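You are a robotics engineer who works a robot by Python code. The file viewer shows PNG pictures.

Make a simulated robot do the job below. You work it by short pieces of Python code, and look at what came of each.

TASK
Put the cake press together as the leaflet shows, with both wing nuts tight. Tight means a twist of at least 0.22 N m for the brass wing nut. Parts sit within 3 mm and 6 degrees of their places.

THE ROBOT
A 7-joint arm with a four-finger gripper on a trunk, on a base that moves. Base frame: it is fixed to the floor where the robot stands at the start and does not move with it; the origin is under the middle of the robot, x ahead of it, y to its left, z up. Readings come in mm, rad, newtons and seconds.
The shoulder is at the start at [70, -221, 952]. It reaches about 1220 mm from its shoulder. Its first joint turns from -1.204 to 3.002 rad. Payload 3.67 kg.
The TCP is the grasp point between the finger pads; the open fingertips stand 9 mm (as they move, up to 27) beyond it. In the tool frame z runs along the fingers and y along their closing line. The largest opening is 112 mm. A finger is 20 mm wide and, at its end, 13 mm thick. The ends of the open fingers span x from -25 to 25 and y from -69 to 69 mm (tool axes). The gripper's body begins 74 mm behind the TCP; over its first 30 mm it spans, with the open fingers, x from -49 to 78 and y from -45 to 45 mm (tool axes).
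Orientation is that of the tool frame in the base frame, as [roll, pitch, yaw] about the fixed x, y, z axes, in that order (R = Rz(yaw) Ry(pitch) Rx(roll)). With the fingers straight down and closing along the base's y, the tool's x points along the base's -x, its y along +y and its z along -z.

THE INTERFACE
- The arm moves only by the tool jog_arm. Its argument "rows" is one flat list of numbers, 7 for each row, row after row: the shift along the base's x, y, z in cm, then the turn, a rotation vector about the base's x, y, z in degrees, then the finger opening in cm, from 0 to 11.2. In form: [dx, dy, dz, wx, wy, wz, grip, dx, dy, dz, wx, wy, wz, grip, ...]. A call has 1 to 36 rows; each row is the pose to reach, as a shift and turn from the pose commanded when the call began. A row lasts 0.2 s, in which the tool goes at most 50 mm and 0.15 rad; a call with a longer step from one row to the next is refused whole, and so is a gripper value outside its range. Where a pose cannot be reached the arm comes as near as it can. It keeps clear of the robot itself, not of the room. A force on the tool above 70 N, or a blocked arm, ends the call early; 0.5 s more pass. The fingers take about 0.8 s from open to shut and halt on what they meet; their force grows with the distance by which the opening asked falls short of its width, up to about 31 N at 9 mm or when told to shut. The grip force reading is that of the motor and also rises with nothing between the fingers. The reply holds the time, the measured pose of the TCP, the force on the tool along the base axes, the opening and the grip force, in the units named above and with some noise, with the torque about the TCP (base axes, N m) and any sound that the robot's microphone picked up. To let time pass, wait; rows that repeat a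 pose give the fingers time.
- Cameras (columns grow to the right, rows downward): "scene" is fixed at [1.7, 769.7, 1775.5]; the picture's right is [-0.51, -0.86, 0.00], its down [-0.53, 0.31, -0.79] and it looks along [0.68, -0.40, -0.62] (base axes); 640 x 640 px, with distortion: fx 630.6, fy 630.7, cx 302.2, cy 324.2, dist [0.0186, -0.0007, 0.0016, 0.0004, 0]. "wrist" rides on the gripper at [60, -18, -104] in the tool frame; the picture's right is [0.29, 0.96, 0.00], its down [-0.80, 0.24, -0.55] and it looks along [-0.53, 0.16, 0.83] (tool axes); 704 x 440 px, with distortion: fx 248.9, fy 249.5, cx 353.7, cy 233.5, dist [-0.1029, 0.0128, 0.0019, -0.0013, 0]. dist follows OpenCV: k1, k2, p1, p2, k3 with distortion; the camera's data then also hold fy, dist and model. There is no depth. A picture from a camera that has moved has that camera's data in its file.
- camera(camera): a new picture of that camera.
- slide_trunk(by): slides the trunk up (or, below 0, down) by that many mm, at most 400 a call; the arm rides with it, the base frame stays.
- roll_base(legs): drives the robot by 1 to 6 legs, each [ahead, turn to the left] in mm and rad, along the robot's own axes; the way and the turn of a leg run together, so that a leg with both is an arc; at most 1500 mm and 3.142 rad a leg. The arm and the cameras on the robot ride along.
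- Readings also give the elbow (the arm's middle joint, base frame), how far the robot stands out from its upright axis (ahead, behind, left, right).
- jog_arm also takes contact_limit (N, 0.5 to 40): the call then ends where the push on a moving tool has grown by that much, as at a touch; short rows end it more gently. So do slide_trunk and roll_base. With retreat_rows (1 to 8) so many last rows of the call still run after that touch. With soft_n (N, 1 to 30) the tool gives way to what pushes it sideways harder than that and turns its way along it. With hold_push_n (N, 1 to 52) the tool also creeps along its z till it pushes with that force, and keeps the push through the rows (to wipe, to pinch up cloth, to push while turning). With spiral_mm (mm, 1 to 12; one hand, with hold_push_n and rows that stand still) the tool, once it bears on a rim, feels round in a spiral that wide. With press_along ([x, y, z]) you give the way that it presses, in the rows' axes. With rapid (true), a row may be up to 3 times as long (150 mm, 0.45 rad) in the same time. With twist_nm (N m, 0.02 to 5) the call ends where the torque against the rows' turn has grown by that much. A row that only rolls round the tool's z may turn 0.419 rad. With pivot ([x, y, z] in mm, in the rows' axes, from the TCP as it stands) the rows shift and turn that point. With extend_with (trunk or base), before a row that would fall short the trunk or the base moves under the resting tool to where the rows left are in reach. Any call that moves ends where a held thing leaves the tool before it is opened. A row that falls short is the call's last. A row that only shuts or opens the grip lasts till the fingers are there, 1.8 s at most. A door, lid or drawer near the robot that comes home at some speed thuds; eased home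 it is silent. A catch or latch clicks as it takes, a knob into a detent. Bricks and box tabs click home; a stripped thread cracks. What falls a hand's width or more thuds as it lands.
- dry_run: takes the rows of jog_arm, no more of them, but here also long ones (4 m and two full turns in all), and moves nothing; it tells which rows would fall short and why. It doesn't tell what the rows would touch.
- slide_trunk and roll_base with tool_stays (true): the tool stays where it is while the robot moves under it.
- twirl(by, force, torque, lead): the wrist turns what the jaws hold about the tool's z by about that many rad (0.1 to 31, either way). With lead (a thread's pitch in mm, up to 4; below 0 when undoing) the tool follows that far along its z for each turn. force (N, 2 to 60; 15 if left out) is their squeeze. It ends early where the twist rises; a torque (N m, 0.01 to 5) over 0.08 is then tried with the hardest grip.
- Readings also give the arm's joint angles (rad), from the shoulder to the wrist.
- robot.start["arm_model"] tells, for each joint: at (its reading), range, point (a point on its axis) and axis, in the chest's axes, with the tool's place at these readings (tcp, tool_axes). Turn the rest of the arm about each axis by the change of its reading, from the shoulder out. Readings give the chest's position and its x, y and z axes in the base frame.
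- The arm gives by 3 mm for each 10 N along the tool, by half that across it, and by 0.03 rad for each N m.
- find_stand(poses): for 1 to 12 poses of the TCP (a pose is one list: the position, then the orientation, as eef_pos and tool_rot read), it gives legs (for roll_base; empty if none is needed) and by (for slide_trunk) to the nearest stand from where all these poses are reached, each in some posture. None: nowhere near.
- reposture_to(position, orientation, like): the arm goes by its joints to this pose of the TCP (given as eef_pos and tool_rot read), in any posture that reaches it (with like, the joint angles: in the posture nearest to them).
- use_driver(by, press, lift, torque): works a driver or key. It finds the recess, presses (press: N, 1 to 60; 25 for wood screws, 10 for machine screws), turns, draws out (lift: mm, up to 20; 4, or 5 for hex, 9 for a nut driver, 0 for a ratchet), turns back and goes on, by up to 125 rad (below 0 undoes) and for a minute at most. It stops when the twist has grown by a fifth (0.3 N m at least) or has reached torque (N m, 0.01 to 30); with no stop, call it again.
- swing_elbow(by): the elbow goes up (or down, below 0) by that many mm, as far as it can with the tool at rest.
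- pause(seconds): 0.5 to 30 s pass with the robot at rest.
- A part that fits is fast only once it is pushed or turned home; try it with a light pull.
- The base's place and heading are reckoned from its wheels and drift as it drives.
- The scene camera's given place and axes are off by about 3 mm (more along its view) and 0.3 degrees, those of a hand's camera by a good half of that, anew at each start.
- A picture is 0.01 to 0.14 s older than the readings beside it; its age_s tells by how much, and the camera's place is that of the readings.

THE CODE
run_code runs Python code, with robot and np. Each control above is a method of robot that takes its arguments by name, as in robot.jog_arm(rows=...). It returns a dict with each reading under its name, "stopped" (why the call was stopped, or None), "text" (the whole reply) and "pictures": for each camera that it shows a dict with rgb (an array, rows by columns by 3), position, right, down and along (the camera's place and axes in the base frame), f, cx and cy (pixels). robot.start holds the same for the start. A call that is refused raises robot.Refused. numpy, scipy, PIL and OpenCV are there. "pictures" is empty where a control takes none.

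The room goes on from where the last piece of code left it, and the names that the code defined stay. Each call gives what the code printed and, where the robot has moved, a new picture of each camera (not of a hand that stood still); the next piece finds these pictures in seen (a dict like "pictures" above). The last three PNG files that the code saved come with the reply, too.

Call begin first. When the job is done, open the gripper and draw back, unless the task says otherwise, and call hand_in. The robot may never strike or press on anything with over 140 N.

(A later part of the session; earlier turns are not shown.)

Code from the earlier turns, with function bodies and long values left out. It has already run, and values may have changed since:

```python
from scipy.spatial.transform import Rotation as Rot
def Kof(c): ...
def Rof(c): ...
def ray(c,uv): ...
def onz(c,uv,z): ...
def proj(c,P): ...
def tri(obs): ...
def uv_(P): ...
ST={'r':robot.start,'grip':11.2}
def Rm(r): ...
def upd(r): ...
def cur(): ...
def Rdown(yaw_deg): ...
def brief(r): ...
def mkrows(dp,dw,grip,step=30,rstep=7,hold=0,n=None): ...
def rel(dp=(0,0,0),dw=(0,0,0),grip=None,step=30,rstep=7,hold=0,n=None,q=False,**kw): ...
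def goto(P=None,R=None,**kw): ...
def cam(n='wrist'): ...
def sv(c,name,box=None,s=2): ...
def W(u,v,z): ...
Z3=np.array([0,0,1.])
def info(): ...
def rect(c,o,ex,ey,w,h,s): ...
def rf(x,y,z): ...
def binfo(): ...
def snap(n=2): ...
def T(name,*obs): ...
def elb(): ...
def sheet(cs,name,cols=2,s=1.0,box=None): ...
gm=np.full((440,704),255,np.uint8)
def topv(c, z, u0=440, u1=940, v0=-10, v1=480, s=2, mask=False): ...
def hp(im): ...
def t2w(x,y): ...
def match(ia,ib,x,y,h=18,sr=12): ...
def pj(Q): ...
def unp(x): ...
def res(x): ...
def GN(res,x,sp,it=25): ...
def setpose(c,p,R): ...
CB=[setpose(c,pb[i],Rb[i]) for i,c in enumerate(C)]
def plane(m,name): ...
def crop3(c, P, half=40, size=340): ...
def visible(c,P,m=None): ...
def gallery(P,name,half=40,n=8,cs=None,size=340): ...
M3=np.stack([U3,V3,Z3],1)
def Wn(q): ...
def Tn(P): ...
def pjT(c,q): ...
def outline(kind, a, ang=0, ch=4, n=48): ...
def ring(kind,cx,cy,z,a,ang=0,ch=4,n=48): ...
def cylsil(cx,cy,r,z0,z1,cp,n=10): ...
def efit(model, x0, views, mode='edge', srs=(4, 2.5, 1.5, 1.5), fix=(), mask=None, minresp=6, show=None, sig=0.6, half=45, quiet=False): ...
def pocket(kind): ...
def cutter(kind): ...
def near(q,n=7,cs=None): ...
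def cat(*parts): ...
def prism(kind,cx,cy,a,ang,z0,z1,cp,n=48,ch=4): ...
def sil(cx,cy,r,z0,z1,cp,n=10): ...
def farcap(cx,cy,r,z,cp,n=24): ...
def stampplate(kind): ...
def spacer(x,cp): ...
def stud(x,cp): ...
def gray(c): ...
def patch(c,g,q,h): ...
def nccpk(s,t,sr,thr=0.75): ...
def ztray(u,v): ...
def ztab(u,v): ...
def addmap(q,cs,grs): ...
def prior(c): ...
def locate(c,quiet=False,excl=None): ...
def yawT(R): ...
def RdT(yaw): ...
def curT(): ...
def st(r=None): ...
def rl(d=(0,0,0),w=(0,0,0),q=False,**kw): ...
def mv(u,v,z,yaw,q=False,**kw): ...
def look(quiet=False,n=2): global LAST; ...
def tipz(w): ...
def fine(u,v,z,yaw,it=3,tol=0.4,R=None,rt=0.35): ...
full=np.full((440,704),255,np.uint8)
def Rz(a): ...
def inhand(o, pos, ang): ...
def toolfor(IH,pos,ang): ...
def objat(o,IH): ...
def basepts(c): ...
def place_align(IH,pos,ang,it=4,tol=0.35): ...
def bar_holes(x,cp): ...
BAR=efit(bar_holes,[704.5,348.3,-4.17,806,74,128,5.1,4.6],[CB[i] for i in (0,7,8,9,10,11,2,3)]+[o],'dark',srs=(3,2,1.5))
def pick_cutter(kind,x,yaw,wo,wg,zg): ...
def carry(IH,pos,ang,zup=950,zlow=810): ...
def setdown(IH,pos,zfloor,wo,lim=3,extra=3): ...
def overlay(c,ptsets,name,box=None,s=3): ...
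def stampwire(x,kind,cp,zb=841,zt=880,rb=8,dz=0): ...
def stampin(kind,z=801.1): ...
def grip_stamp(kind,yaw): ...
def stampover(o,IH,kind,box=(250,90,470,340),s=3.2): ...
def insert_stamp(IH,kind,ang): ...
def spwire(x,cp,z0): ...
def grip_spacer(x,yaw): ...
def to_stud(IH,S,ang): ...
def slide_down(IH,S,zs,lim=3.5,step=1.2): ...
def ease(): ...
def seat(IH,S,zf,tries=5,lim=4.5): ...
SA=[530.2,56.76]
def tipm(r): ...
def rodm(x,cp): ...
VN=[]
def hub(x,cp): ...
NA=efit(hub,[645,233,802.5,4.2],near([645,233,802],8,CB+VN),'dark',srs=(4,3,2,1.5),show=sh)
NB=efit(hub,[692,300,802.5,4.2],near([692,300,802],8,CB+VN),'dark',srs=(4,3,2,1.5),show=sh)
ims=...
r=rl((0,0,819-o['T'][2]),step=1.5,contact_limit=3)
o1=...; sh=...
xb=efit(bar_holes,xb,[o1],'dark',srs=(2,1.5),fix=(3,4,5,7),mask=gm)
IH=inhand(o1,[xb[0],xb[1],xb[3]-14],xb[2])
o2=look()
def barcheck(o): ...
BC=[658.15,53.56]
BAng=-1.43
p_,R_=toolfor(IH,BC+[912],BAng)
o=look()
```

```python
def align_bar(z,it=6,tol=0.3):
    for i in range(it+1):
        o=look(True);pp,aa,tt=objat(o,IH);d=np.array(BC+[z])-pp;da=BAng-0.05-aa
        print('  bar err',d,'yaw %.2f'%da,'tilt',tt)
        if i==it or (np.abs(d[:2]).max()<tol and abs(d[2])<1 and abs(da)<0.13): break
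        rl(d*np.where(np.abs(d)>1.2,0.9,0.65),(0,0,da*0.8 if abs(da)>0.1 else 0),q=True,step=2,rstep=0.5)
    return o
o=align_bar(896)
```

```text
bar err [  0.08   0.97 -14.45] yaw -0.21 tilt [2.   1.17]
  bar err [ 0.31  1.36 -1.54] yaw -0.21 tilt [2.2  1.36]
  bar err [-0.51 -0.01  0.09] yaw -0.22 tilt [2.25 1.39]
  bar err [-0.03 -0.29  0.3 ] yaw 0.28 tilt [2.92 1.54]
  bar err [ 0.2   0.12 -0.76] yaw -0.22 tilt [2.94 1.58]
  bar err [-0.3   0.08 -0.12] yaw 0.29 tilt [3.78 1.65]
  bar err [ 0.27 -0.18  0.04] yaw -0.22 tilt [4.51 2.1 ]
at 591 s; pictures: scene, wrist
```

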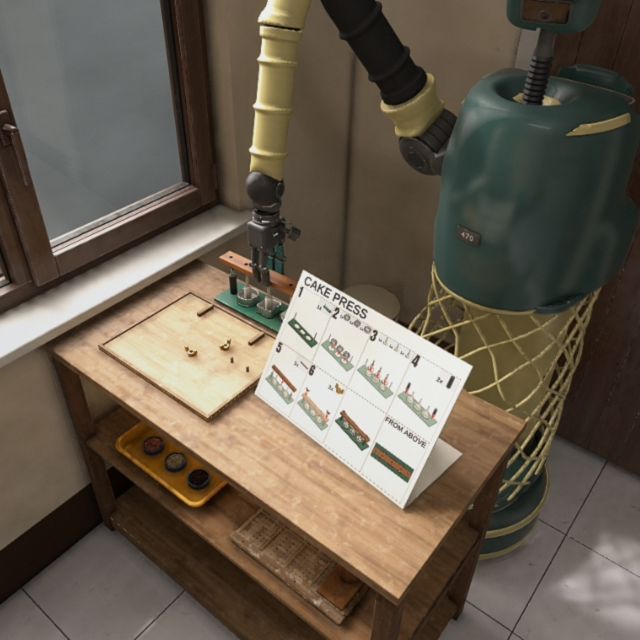

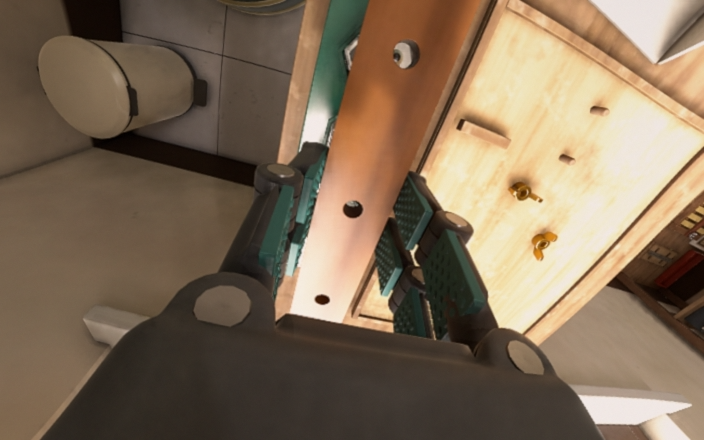

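```python
ok=slide_down(IH,BC,[886],lim=4,step=0.8);print(ok);st()
barcheck(LAST)
```

```text
obj [658.36  53.15 886.18] -1.27 [4.26 1.42] F [ 0.03  0.09 -1.07]
True
t 594.6 T [658.32  53.42 911.4 ] yaw -1.1 tilt [-1.97  1.63] F [ 0.03  0.09 -1.07] Tq [-0.03 -0.01  0.  ] w 40.2 gf 31.0 elb 652 q7 1.716 stop None
fit [ 0.02 -0.01  0.   -0.08  0.96  5.32] n 55 sd 0.27 err [0.1  0.1  0.1  3.56 0.06]
at 595 s; pictures: scene, wrist
```

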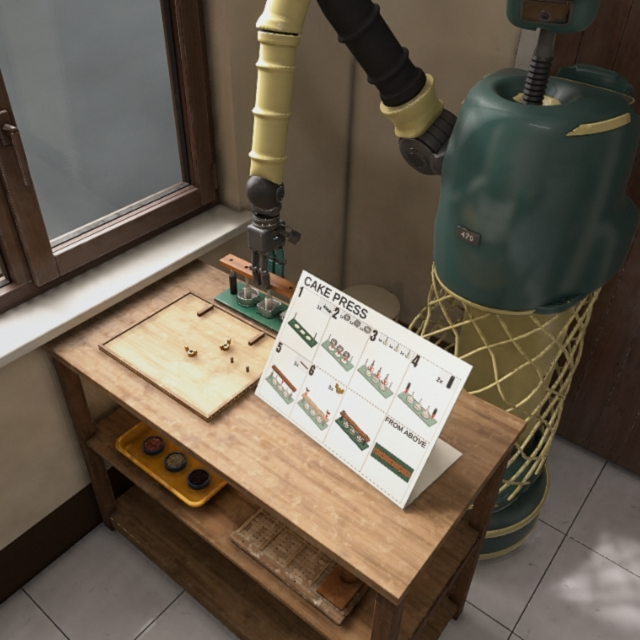

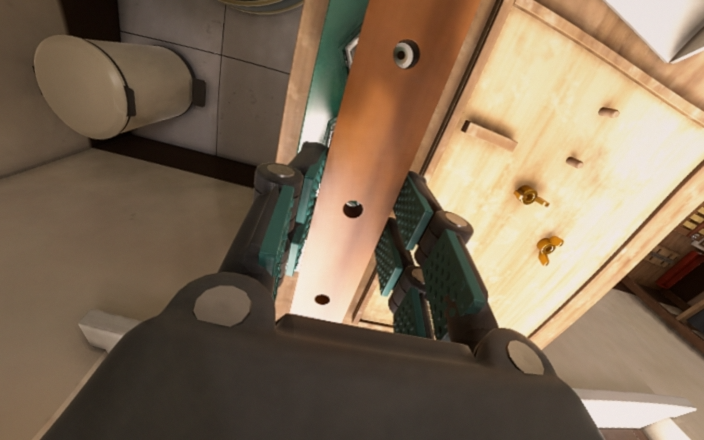

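```python
ok=slide_down(IH,BC,[879,872,864,857],lim=4,step=0.8);print(ok);st()
barcheck(LAST)
if ok:
    ok=seat(IH,BC,853,tries=2,lim=5);st()
```

```text
obj [658.78  54.17 878.16] -1.26 [4.16 1.5 ] F [ 0.05  0.11 -1.26]
 obj [658.21  53.67 871.9 ] -1.25 [4.52 1.82] F [ 0.42 -0.03 -1.41]
 obj [657.9   53.91 865.13] -1.27 [4.05 2.07] F [-0.4  -0.05 -0.8 ]
 obj [657.54  52.87 856.9 ] -1.42 [4.49 1.35] F [ 0.15  0.52 -1.1 ]
True
t 605.5 T [657.35  52.82 883.5 ] yaw -1.2 tilt [-1.97  1.63] F [ 0.15  0.52 -1.1 ] Tq [ 0.04  0.04 -0.11] w 40.2 gf 31.1 elb 648 q7 1.717 stop None
fit [ 0.17  0.09  0.    0.03 -0.36  5.37] n 43 sd 0.20 err [0.1  0.06 0.08 2.41 0.05]
t 607.5 T [657.45  52.79 880.8 ] yaw -1.1 tilt [-1.01 -0.57] F [-0.29 -0.21 -1.4 ] Tq [-0.02 -0.02 -0.04] w 40.2 gf 30.7 elb 648 q7 1.716 stop stopped in row 7: the force on the tool changed by as much as was asked; the commanded pose now lies on the row's line, as far along as the tool got
    stopped in row 7: the force on the tool changed by as much as was asked; the commanded pose now lies on the row's line, as far along as the tool got
 obj [657.68  53.46 853.7 ] -1.35 [2.62 1.  ] F [ 0.55  0.44 -0.18]
t 608.0 T [657.54  52.75 880.7 ] yaw -1.1 tilt [-0.97  1.61] F [ 0.55  0.44 -0.18] Tq [-0.   -0.01  0.01] w 40.2 gf 30.8 elb 648 q7 1.716 stop None
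at 608 s; pictures: scene, wrist
```

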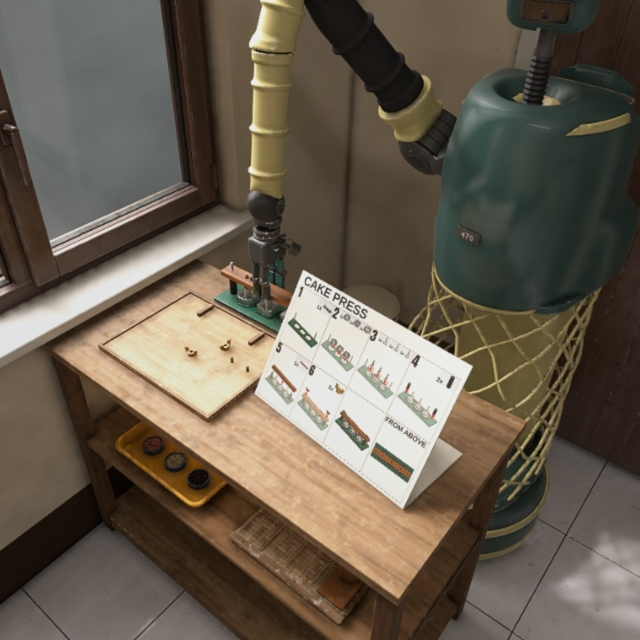

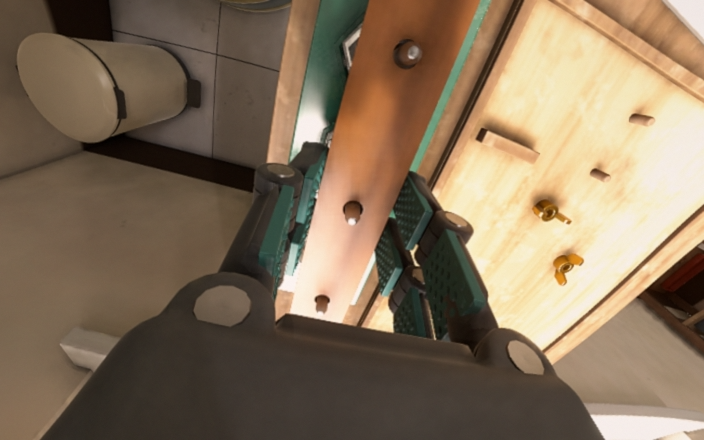

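```python
rl(grip=54,n=1,hold=1,q=True);rl((0,0,25),step=3,q=True);rl((0,0,35),step=8,q=True)
mv(660,20,945,75,grip=100,step=15,q=True);Vb=[look()]
mv(660,90,945,75,step=15,q=True);Vb.append(look())
def barwire(z=867.3):
    a=np.radians(BAng);e=np.array([np.cos(a),np.sin(a)]);n=np.array([-e[1],e[0]])
    P=[np.r_[np.array(BC)+s*e+t*n,z] for s in np.linspace(-152.5,152.5,50) for t in (-20,20)]+[np.r_[np.array(BC)+s*e+t*n,z] for t in np.linspace(-20,20,8) for s in (-152.5,152.5)]
    return [(np.array(P),(0,0,255)),(bar_holes([BC[0],BC[1],BAng,z,74,128,5.25,4.5],None)[0],(255,0,255))]
overlay(Vb[0],barwire(),'a.png',(100,60,650,340),2.5);overlay(Vb[1],barwire(),'b.png',(100,0,680,280),2.4)
```

```text
loc n 155 med 0.12 corr [-0.2   0.32 -0.17 -0.1   0.72  0.22] | TCP [660.24  19.57 944.17] yaw 75.01 tilt mrad [-1.11 -0.95]
loc n 196 med 0.10 corr [-0.36 -0.75  1.01  0.89  0.59 -0.1 ] | TCP [660.83  90.25 944.9 ] yaw 74.98 tilt mrad [-1.01 -1.12]
at 617 s; pictures: scene, wrist, a.png, b.png
```

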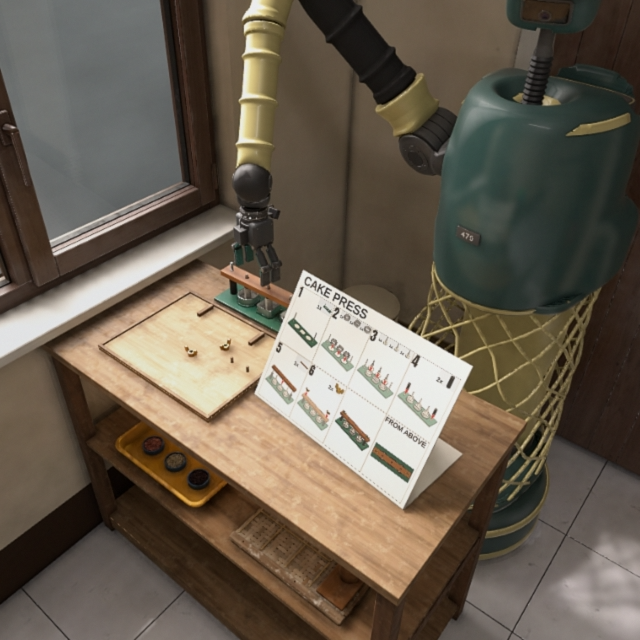

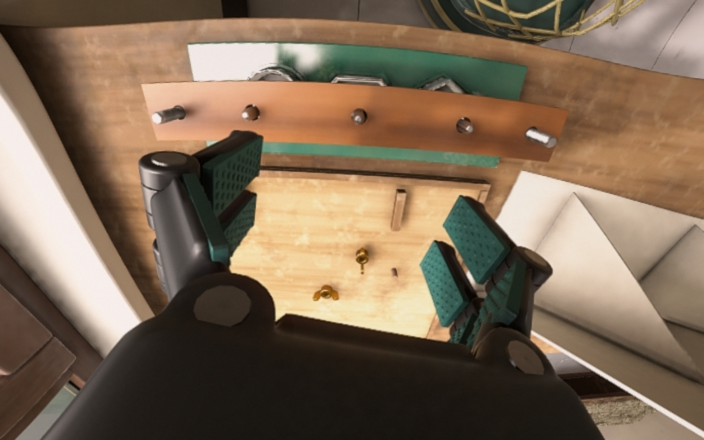

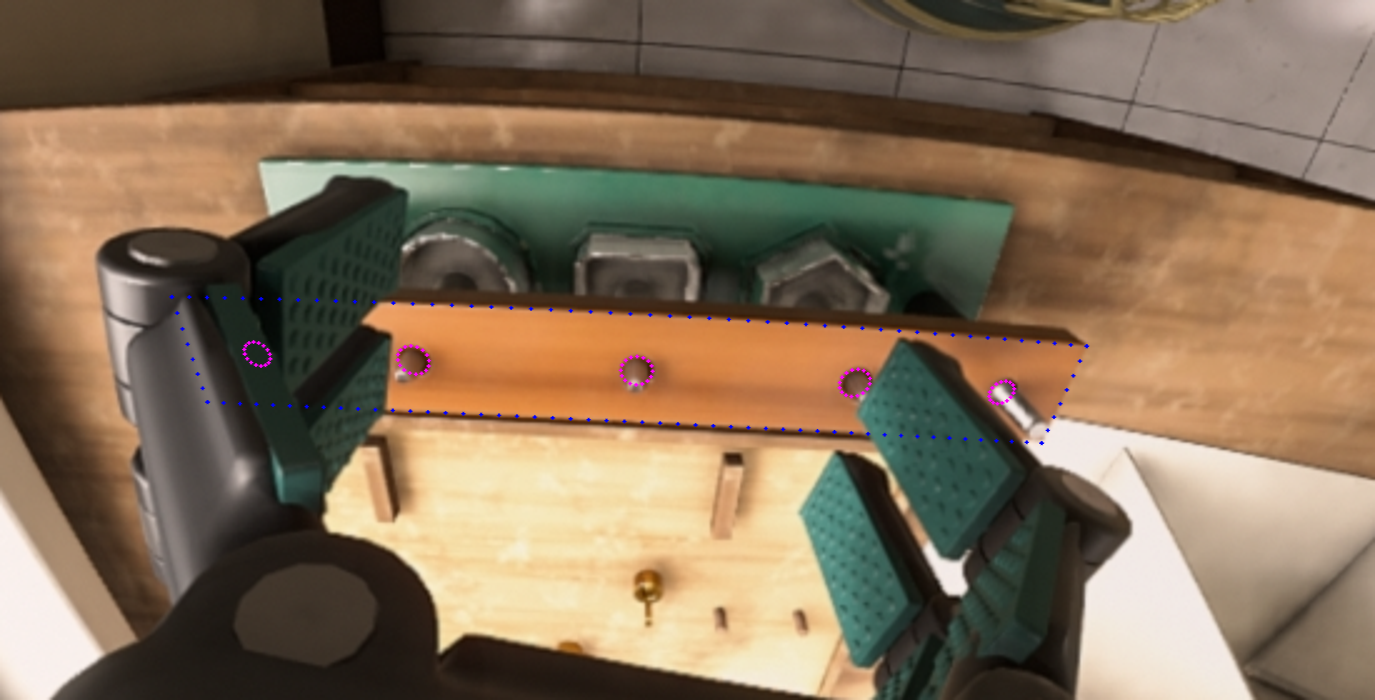

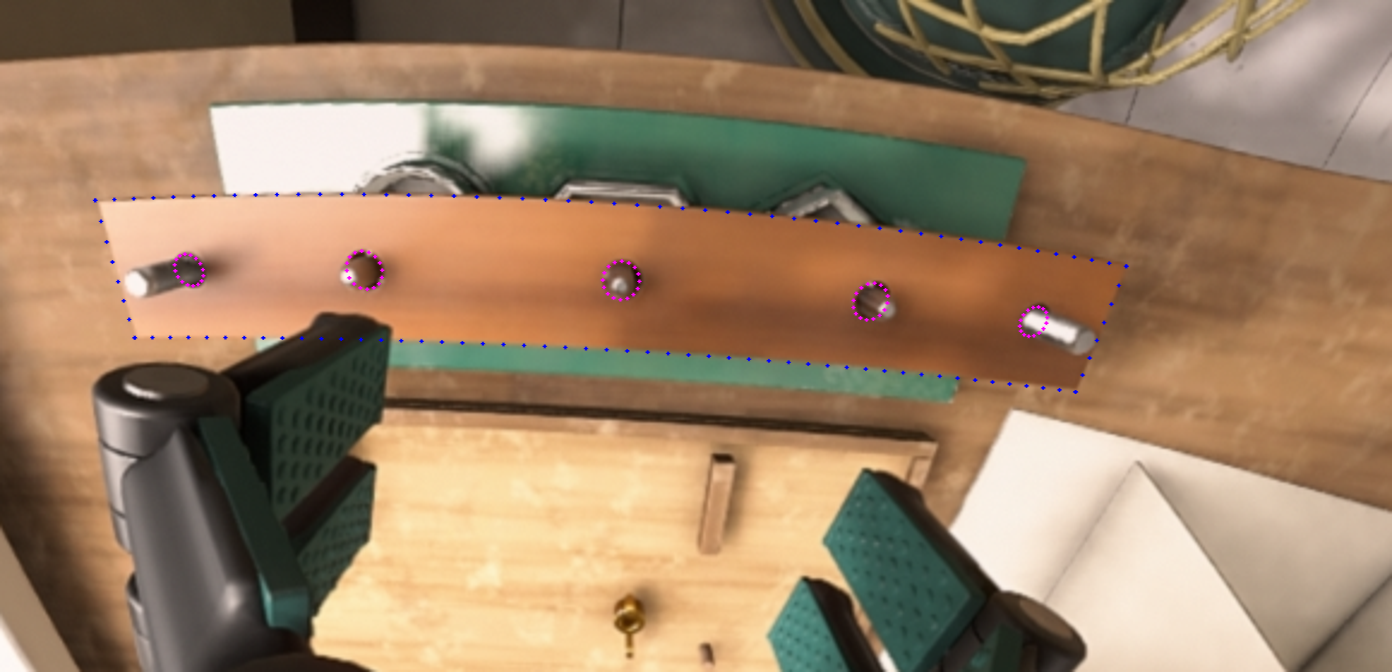

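```python
def rollrows(deg,n,dz=0,grip=None,hold=0):
    # pure roll about the vertical; deg<0 is clockwise seen from above
    g=ST['grip'] if grip is None else grip/10
    return mkrows((0,0,dz),(0,0,deg),g,n=n,hold=hold)
mv(620,60,960,0,grip=46,step=20)
o=look()
for a in (45,45,45,45):
    try:
        r=upd(robot.jog_arm(rows=rollrows(a,3)));st();print(r['joint angles'])
    except robot.Refused as e: print('refused',e);break
    o=look()
    if elb()>830: break
```

```text
t 620.2 T [619.44  59.28 960.8 ] yaw -0.2 tilt [ 2.  -0.6] F [-0.36  0.45 -0.7 ] Tq [-0.03  0.03 -0.02] w 46.6 gf 0.0 elb 623 q7 1.698 stop None
loc n 113 med 0.09 corr [-0.29 -0.24  0.48 -0.29  0.23  0.45] | TCP [619.39  59.09 961.05] yaw -0.19 tilt mrad [ 1.2  -0.14]
t 621.8 T [619.44  59.28 960.9 ] yaw 45.1 tilt [-0.42  0.42] F [-0.42 -1.13  1.3 ] Tq [0.   0.03 0.01] w 46.6 gf 0.1 elb 687 q7 1.23 stop None
[2.763, 0.405, -0.103, 2.428, -0.916, -0.426, 1.23]
loc n 152 med 0.10 corr [ 0.03 -0.22  0.48 -0.    0.15  0.85] | TCP [618.86  58.94 961.36] yaw 44.90 tilt mrad [-0.17  0.91]
t 623.3 T [620.    59.92 960.9 ] yaw 90.2 tilt [2.58 5.01] F [-0.25  0.2  -0.1 ] Tq [-0.02 -0.   -0.01] w 46.6 gf 0.1 elb 760 q7 0.649 stop None
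[2.775, 0.578, -0.024, 2.429, -1.147, -0.583, 0.649]
loc n 228 med 0.11 corr [ 0.26 -0.04  0.44 -1.11 -0.25  0.24] | TCP [619.15  59.22 961.32] yaw 89.87 tilt mrad [2.45 2.27]
t 624.9 T [619.11  58.97 961.3 ] yaw 135.0 tilt [-1.    4.66] F [-0.49 -0.46 -0.4 ] Tq [ 0.01 -0.03 -0.01] w 46.6 gf 0.1 elb 815 q7 -0.044 stop None
[2.773, 0.73, 0.047, 2.429, -1.264, -0.731, -0.044]
loc n 183 med 0.09 corr [-1.19 -0.53  0.1  -0.59 -0.76  0.99] | TCP [618.91  58.64 960.51] yaw 134.83 tilt mrad [-2.47  2.4 ]
t 626.4 T [618.82  58.76 961.3 ] yaw -179.9 tilt [-3.01  5.59] F [ 0.09 -0.03  0.  ] Tq [-0.02  0.01 -0.04] w 46.6 gf 0.0 elb 853 q7 -0.78 stop None
[2.763, 0.843, 0.112, 2.431, -1.33, -0.85, -0.78]
loc n 157 med 0.13 corr [ 0.26  0.38  0.57  0.3  -0.49  0.24] | TCP [619.69  58.97 961.03] yaw 179.87 tilt mrad [-0.01  4.54]
at 627 s; pictures: scene, wrist
```

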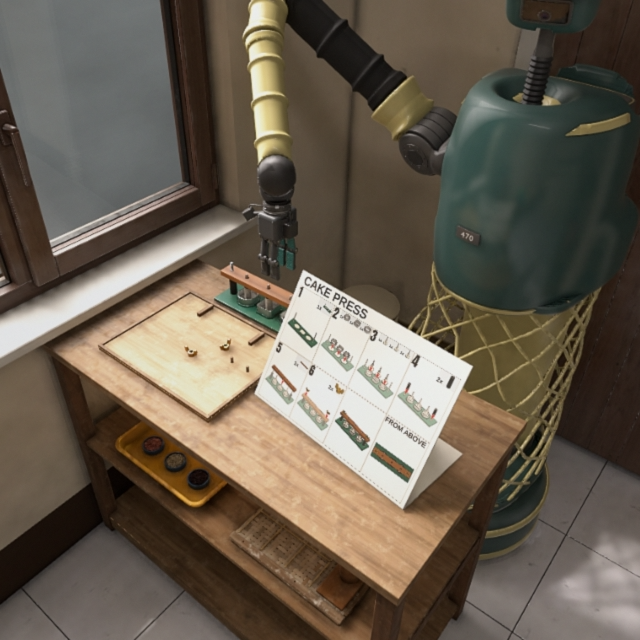

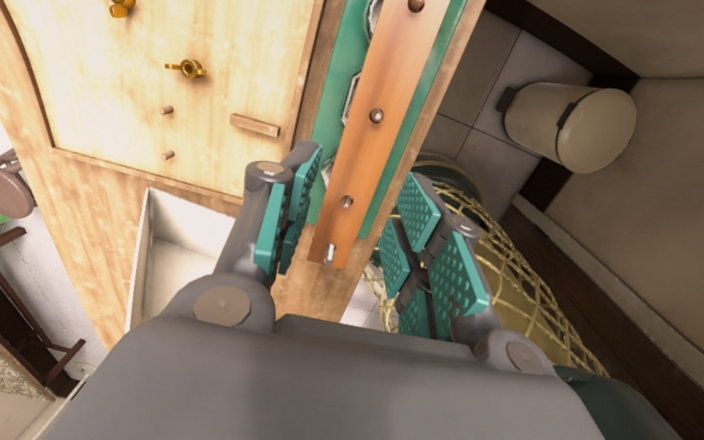

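```python
r=upd(robot.jog_arm(rows=rollrows(-175,10)));st()
def nutwire(pos,ang):
    e=np.array([np.cos(np.radians(ang)),np.sin(np.radians(ang)),0]);n=np.cross(Z3,e);pos=np.array(pos,float)
    Wg=[pos+s*e*r+t*n+[0,0,z] for s in (-1,1) for t in (-2,2) for r,z in [(8,10.5),(9.5,14),(11,17.3),(12.5,20.4),(14.5,20.4),(16.5,20.4),(18.5,17.5),(18.5,14)]]
    return [(ring('rd',pos[0],pos[1],pos[2]+10.4,8.4,n=20)[0],(255,0,255)),(ring('rd',pos[0],pos[1],pos[2]+10.4,4.3,n=10)[0],(255,0,0)),(np.array(Wg),(0,0,255))]
def over_nut(N_,ang):
    p,R=curT();mv(N_[0],N_[1],max(p[2],930),ang,step=25,q=True,grip=26)
    mv(N_[0],N_[1],850,ang,step=8,q=True)
    o=fine(N_[0],N_[1],843,ang,it=2,tol=0.5,rt=0.25)
    r=rl((0,0,829.5-o['T'][2]),step=1.5,contact_limit=3,q=True)
    o=fine(N_[0],N_[1],828.6,ang,it=4,tol=0.3,rt=0.4)
    overlay(o,nutwire([N_[0],N_[1],792.6],ang),'a.png',(305,135,415,260),7)
    return o
o0=over_nut(NB,5)
```

```text
t 629.4 T [618.31  58.52 961.  ] yaw 4.7 tilt [ 4.45 -5.24] F [ 0.25 -0.2  -0.1 ] Tq [ 0.01 -0.05  0.  ] w 46.6 gf 0.1 elb 630 q7 1.682 stop None
  err [-0.84  0.94 -8.73] deg [-0.14  0.13 -0.19]
  err [ 0.67 -0.22 -1.36] deg [-0.13  0.15 -0.19]
  err [-0.39 -0.5  -0.47] deg [-0.13  0.14 -0.18]
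  err [-0.45 -0.28 -0.53] deg [-0.13  0.14 -0.18]
  err [ 0.    0.27 -0.13] deg [-0.14  0.16 -0.19]
at 642 s; pictures: scene, wrist, a.png
```

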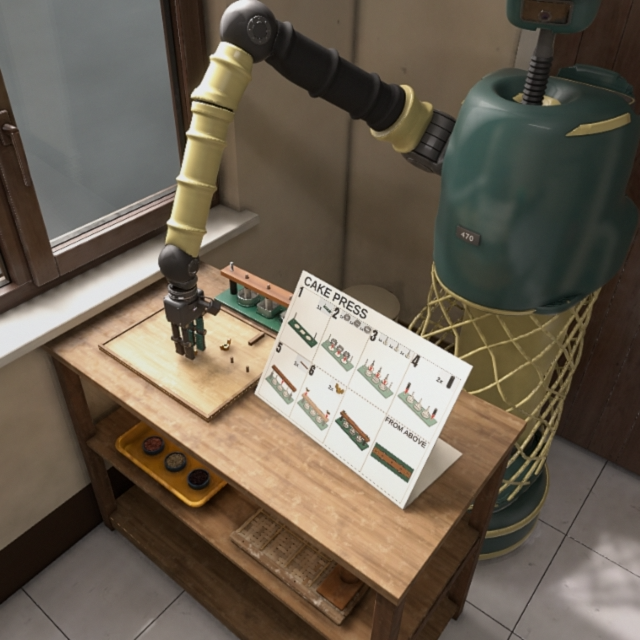

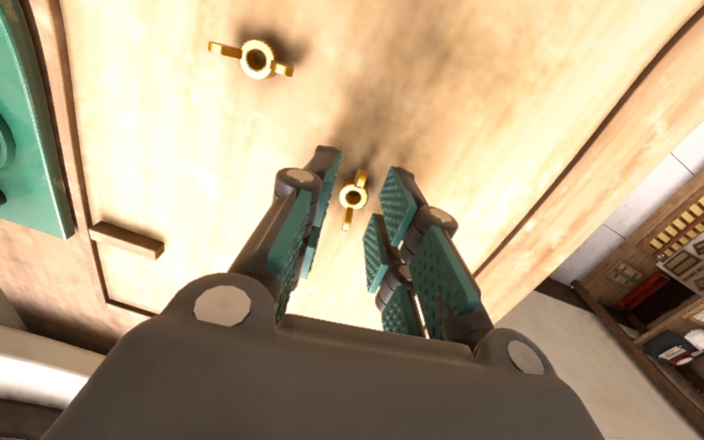

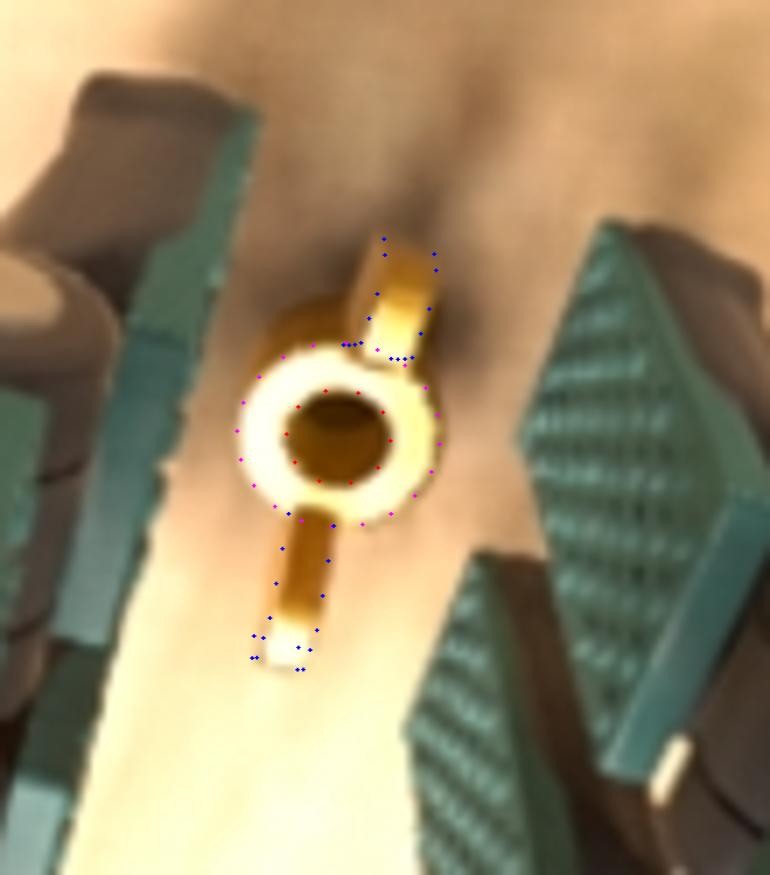

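```python
rl(grip=14,n=1);rl(grip=8,n=1);oa=look()
rl(grip=0,n=1,hold=1);o1=look()
IH=inhand(o1,[NB[0],NB[1],792.6],yawT(o1['RT']));print(IH[0]);IH=(np.array([IH[0][0],0.1,IH[0][2]]),IH[1])
rl((0,0,12),step=2);o2=look()
ims=[overlay(oa,nutwire([NB[0],NB[1],792.6],5),None,(325,135,405,260),5.8)]
for o_ in (o1,o2):
    pp,aa,tt=objat(o_,IH);ims.append(overlay(o_,nutwire(pp,aa),None,(325,135,405,260),5.8))
sheet(ims,'a.png',3)
```

```text
t 643.0 T [695.24 298.22 828.9 ] yaw 4.8 tilt [6.5  6.16] F [-0.16 -0.1  -0.18] Tq [ 0.    0.01 -0.03] w 14.3 gf 0.1 elb 694 q7 1.58 stop None
t 643.6 T [693.62 297.86 828.8 ] yaw 4.8 tilt [6.5  6.16] F [-0.14  0.54  0.17] Tq [0.01 0.02 0.  ] w 8.9 gf 0.1 elb 694 q7 1.581 stop None
loc n 193 med 0.13 corr [ 0.88 -0.33 -0.14 -0.97  0.51  0.89] | TCP [693.85 297.48 827.89] yaw 4.84 tilt mrad [5.92 5.98]
t 644.9 T [694.   298.04 829.3 ] yaw 4.8 tilt [5.51 6.07] F [ 0.05  0.04 -0.21] Tq [-0.    0.02 -0.02] w 4.0 gf 28.0 elb 694 q7 1.58 stop None
loc n 204 med 0.11 corr [ 0.84 -0.37 -0.13 -0.99  0.23  1.3 ] | TCP [694.26 297.61 828.39] yaw 4.83 tilt mrad [5.39 5.75]
[ 0.42  0.08 35.79]
t 646.9 T [695.02 297.02 841.2 ] yaw 4.8 tilt [5.51 6.07] F [ 0.15 -1.33 -0.2 ] Tq [ 0.04  0.01 -0.01] w 4.0 gf 28.2 elb 697 q7 1.592 stop None
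loc n 209 med 0.12 corr [-0.33 -0.22 -0.19 -0.71  0.52  0.82] | TCP [694.34 297.23 840.71] yaw 4.83 tilt mrad [5.03 5.55]
at 647 s; pictures: scene, wrist, a.png
```

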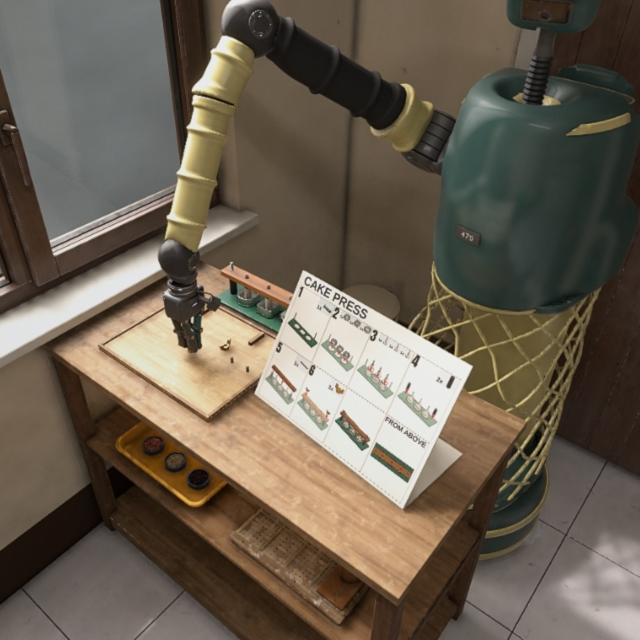

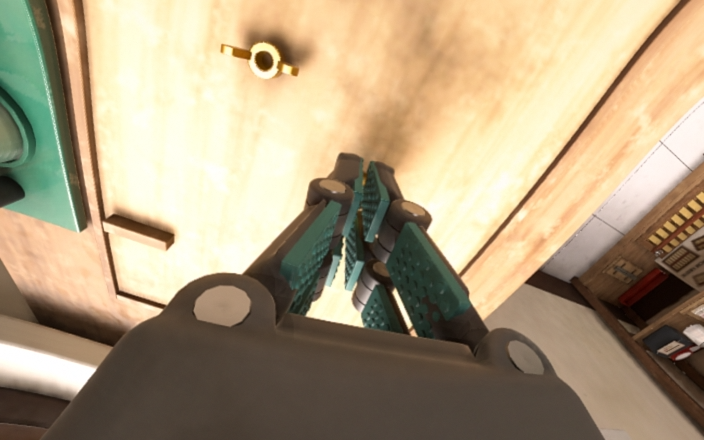

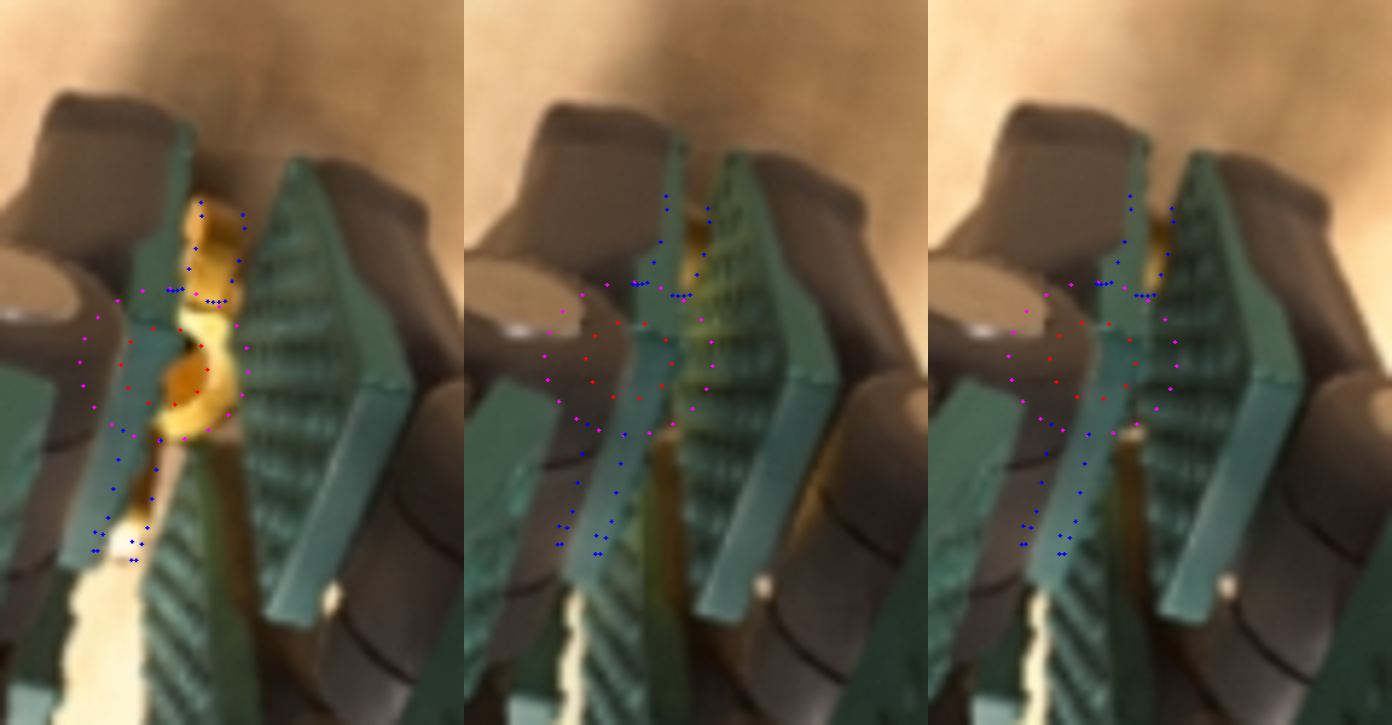

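```python
IH=(np.array([0.25,0.1,IH[0][2]]),Rdown(0).T)
rl((0,0,125),step=15,q=True)
mv(620,60,965,60,step=20,q=True)
mv(545,57,965,130,step=15)
r=upd(robot.jog_arm(rows=rollrows(95,7)));st()
p,R=curT();yw=yawT(R)
mv(SA[0],SA[1],945,yw,step=4)
o=look()
o=place_align(IH,SA+[897],yw,it=4,tol=0.25)
pp,aa,tt=objat(o,IH);cp=Tn(o['position'])
overlay(o,[(ring('rd',SA[0],SA[1],892,3,n=12)[0],(255,0,0)),(cylsil(SA[0],SA[1],4,868,888,cp,8)[0],(255,0,0))]+barwire(),'a.png',(200,20,520,300),3.5)
```

```text
t 655.0 T [544.47  57.79 964.2 ] yaw 129.7 tilt [-4.81 -1.4 ] F [-0.17 -0.47 -0.5 ] Tq [ 0.01  0.04 -0.01] w 4.0 gf 28.4 elb 776 q7 0.234 stop None
t 657.0 T [545.52  57.19 965.1 ] yaw -135.5 tilt [ 1.78 -6.09] F [ 0.02  0.63 -0.3 ] Tq [ 0.02 -0.01 -0.03] w 4.0 gf 28.6 elb 843 q7 -1.347 stop None
t 658.8 T [529.7   56.22 944.3 ] yaw -135.4 tilt [-3.24  0.44] F [-1.17  0.01  0.  ] Tq [-0.02  0.02  0.  ] w 4.0 gf 27.9 elb 836 q7 -1.265 stop None
loc n 82 med 0.09 corr [-0.62 -0.12  0.17 -0.11  0.45  1.08] | TCP [530.26  56.04 944.85] yaw -135.44 tilt mrad [-2.42  1.05]
  obj err [ -0.31   0.52 -11.96] deg [-0.03 -0.17 -0.06]
  obj err [-0.03  0.24 -0.84] deg [ 0.04 -0.23 -0.06]
at 662 s; pictures: scene, wrist, a.png
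```

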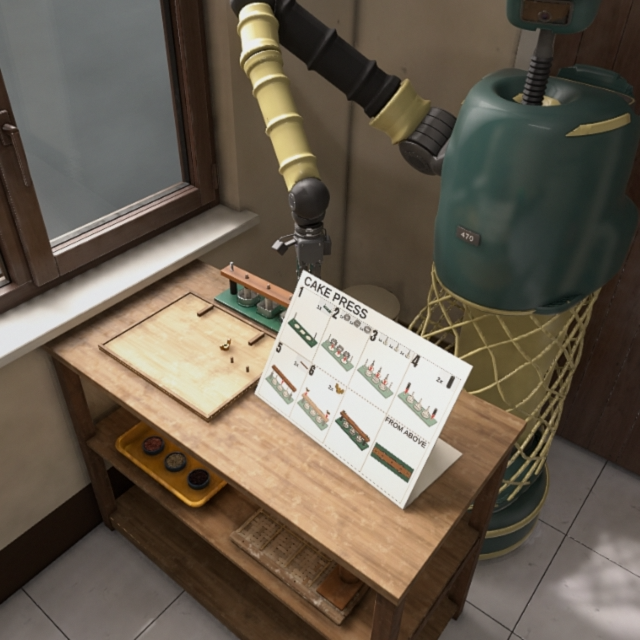

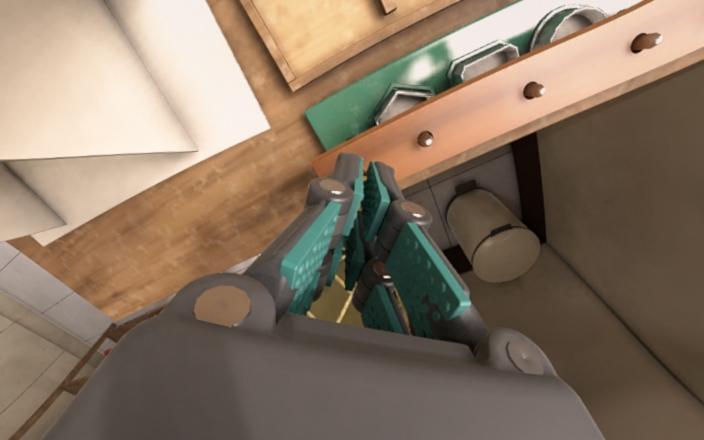

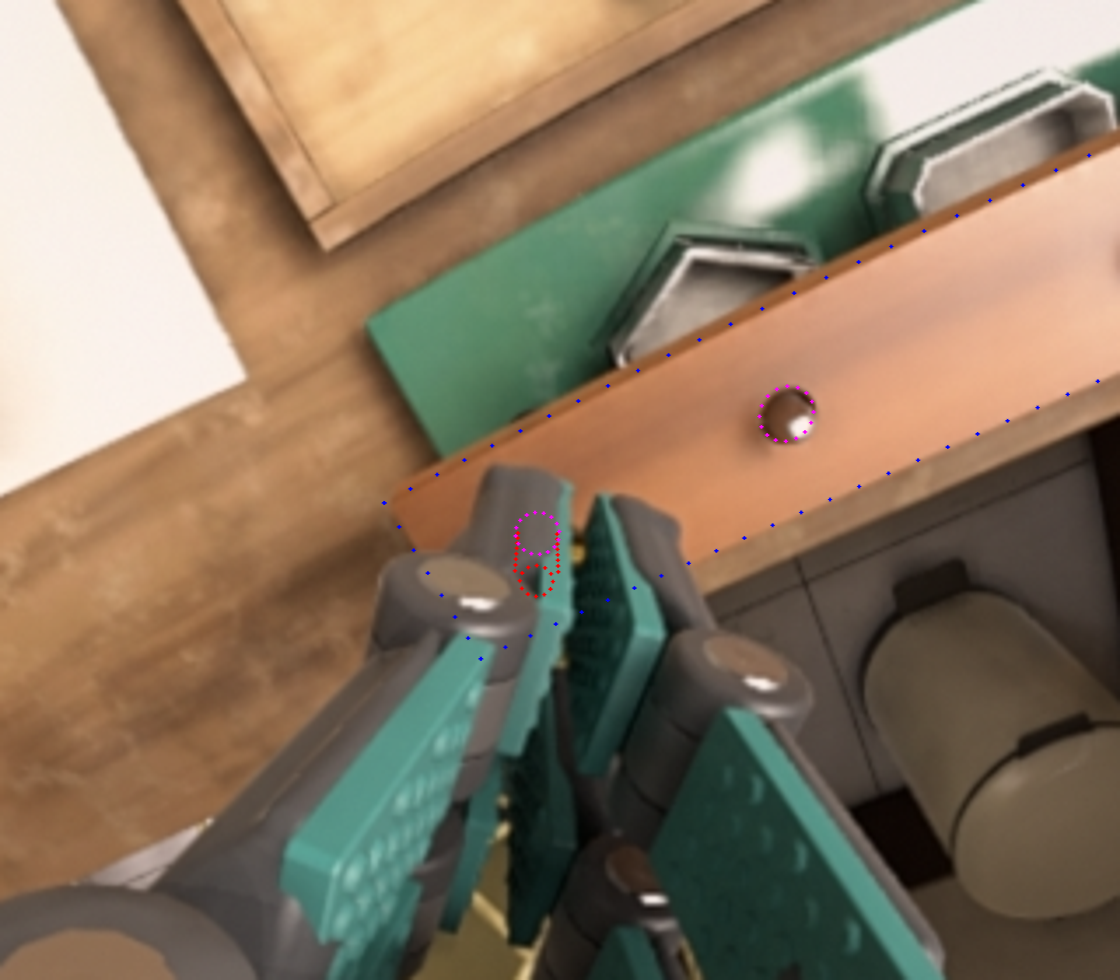

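```python
def nst():
    o=look(True);pp,aa,tt=objat(o,IH);r=ST['r']
    print('  nut',pp,'yaw %.1f'%aa,'tilt',tt,'F',np.array(r['mean force'])@M3,'Tq',np.array(r['torque'])@M3,'w',r['grip_width'],'elb',elb());return pp
r=rl((0,0.15,-14),step=0.7,contact_limit=3)
nst()
```

```text
t 666.2 T [530.65  57.04 920.  ] yaw -135.6 tilt [-2.54 -0.26] F [-0.26 -1.29 -0.9 ] Tq [0.   0.   0.01] w 4.0 gf 28.5 elb 835 q7 -1.213 stop None
  nut [530.03  56.49 884.58] yaw -135.5 tilt [3.19 0.27] F [-0.32  0.16 -0.11] Tq [-0.    0.04  0.03] w 4.0 elb 835
at 667 s; pictures: scene, wrist
```

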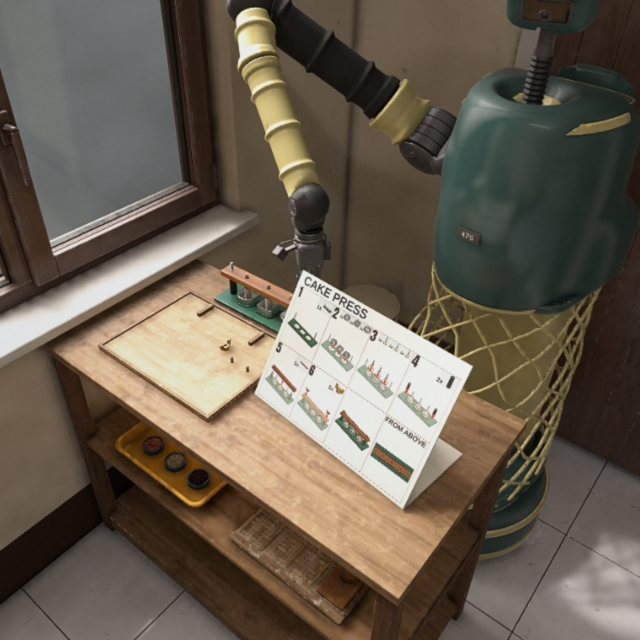

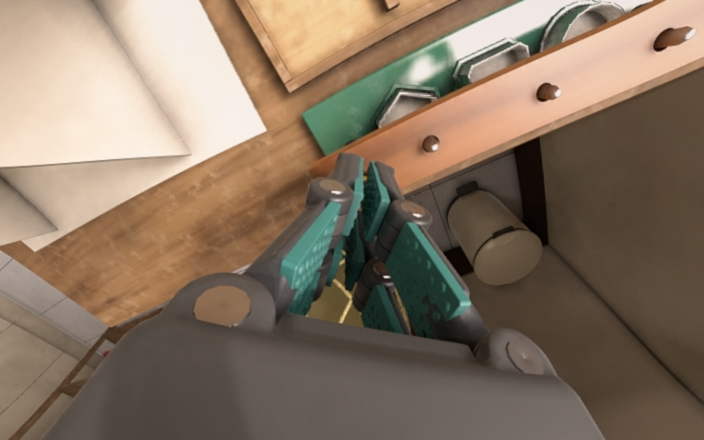

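```python
oA=LAST
r=rl((0.1,0.2,-8),step=0.6,contact_limit=3)
nst()
sheet([o2,oA,LAST],'a.png',3,7,(340,150,400,230))
```

```text
t 669.8 T [530.16  57.44 911.6 ] yaw -135.6 tilt [-1.84 -0.98] F [ 1.14 -0.1  -0.3 ] Tq [-0.   -0.03 -0.01] w 4.0 gf 28.4 elb 831 q7 -1.197 stop None
  nut [530.19  57.25 875.69] yaw -135.4 tilt [3.14 0.67] F [ 0.55 -0.44 -0.13] Tq [-0.02  0.02  0.01] w 4.0 elb 831
at 670 s; pictures: scene, wrist, a.png
```

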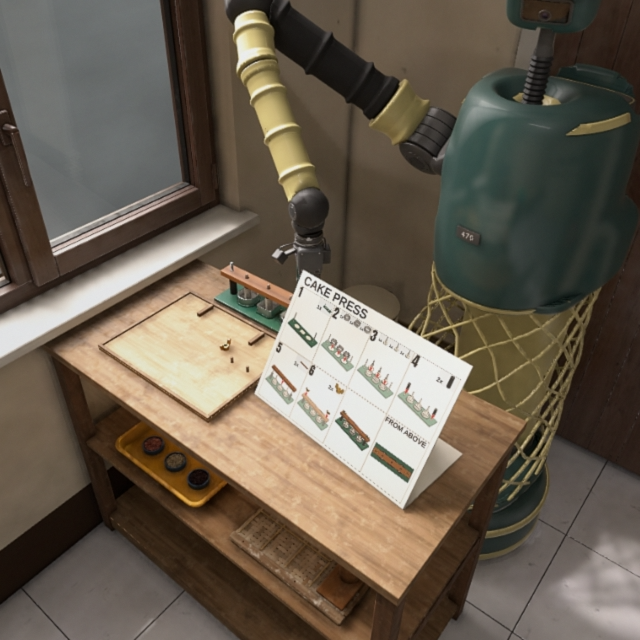

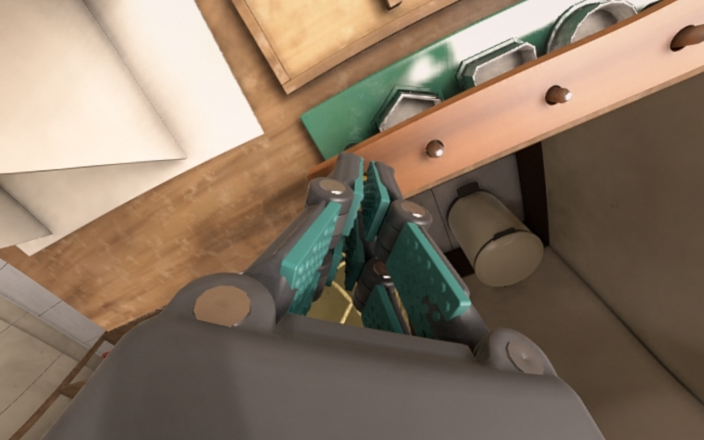

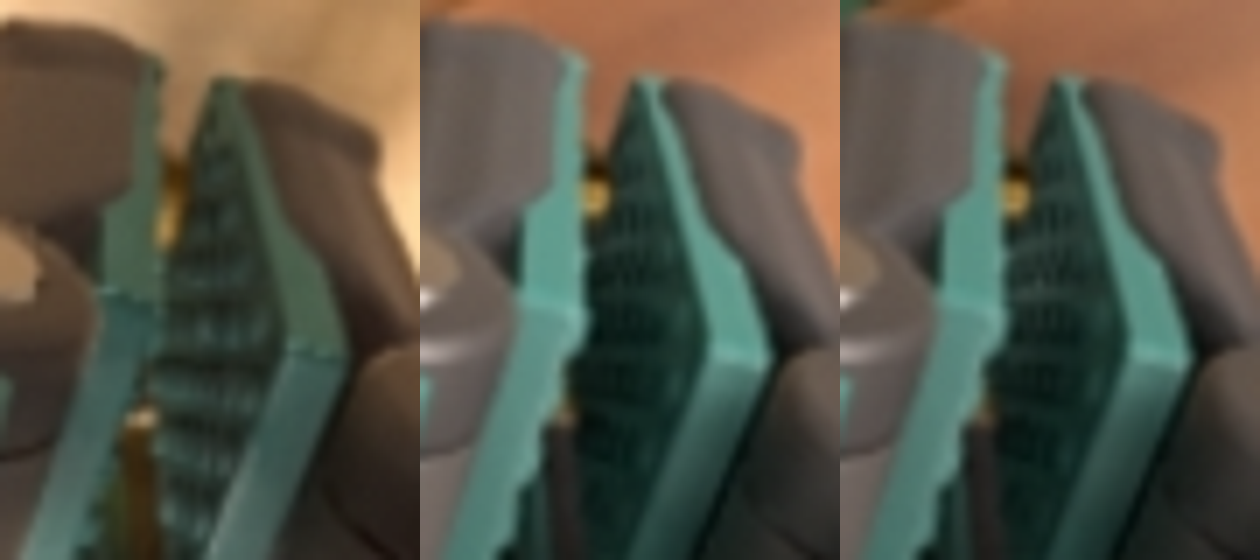

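```python
r=rl((0.1,-0.35,-10.5),step=0.5,contact_limit=3)
nst()
```

```text
t 672.3 T [530.28  56.33 907.8 ] yaw -135.6 tilt [-3.94  1.16] F [-1.18 -0.31 -0.4 ] Tq [ 0.01  0.08 -0.02] w 4.0 gf 28.8 elb 834 q7 -1.19 stop stopped in row 7: the force on the tool changed by as much as was asked; the commanded pose now lies on the row's line, as far along as the tool got
    stopped in row 7: the force on the tool changed by as much as was asked; the commanded pose now lies on the row's line, as far along as the tool got
  nut [530.22  56.18 872.52] yaw -135.5 tilt [3.57 1.4 ] F [-0.98 -1.19 -1.23] Tq [-0.06  0.02  0.02] w 4.0 elb 831
at 673 s; pictures: scene, wrist
```

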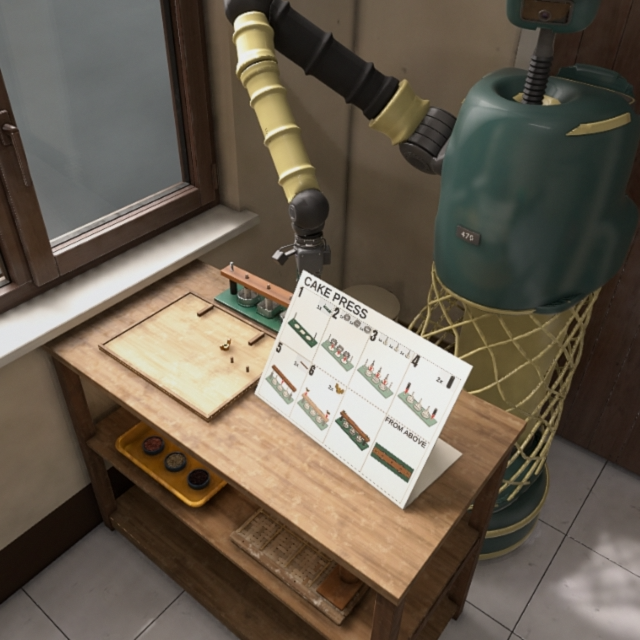

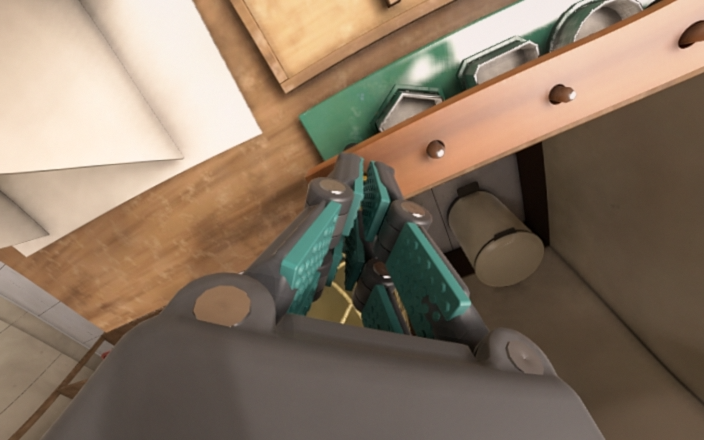

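```python
rl((-0.15,-0.15,-0.9),n=2,q=True);nst()
for i in range(5):
    r=upd(robot.jog_arm(rows=rollrows(-52,6,dz=-0.18),twist_nm=0.15))
    if r['stopped']: st()
    nst()
    if r['stopped']: break
```

```text
nut [530.2   56.25 872.48] yaw -135.4 tilt [3.29 0.38] F [1.97 1.2  0.9 ] Tq [ 0.01 -0.04 -0.03] w 4.0 elb 831
  nut [530.28  56.12 872.4 ] yaw 172.5 tilt [0.99 0.25] F [ 0.74 -2.89  0.63] Tq [-0.12 -0.06  0.04] w 4.0 elb 821
  nut [529.98  56.31 872.06] yaw 120.5 tilt [-2.8  -1.51] F [2.41 0.72 3.63] Tq [ 0.02 -0.03  0.  ] w 4.0 elb 812
  nut [530.2   56.47 871.7 ] yaw 68.5 tilt [-5.42  0.18] F [2.03 1.78 0.9 ] Tq [0.07 0.01 0.02] w 4.0 elb 806
  nut [530.26  56.27 871.71] yaw 16.4 tilt [-4.49  3.54] F [ 5.03 -0.72  1.22] Tq [-0.04 -0.04  0.06] w 4.0 elb 789
  nut [530.11  56.26 871.49] yaw -35.4 tilt [6.34 0.46] F [ 3.89 -1.16  0.78] Tq [0.02 0.02 0.04] w 4.0 elb 591
at 685 s; pictures: scene, wrist
```

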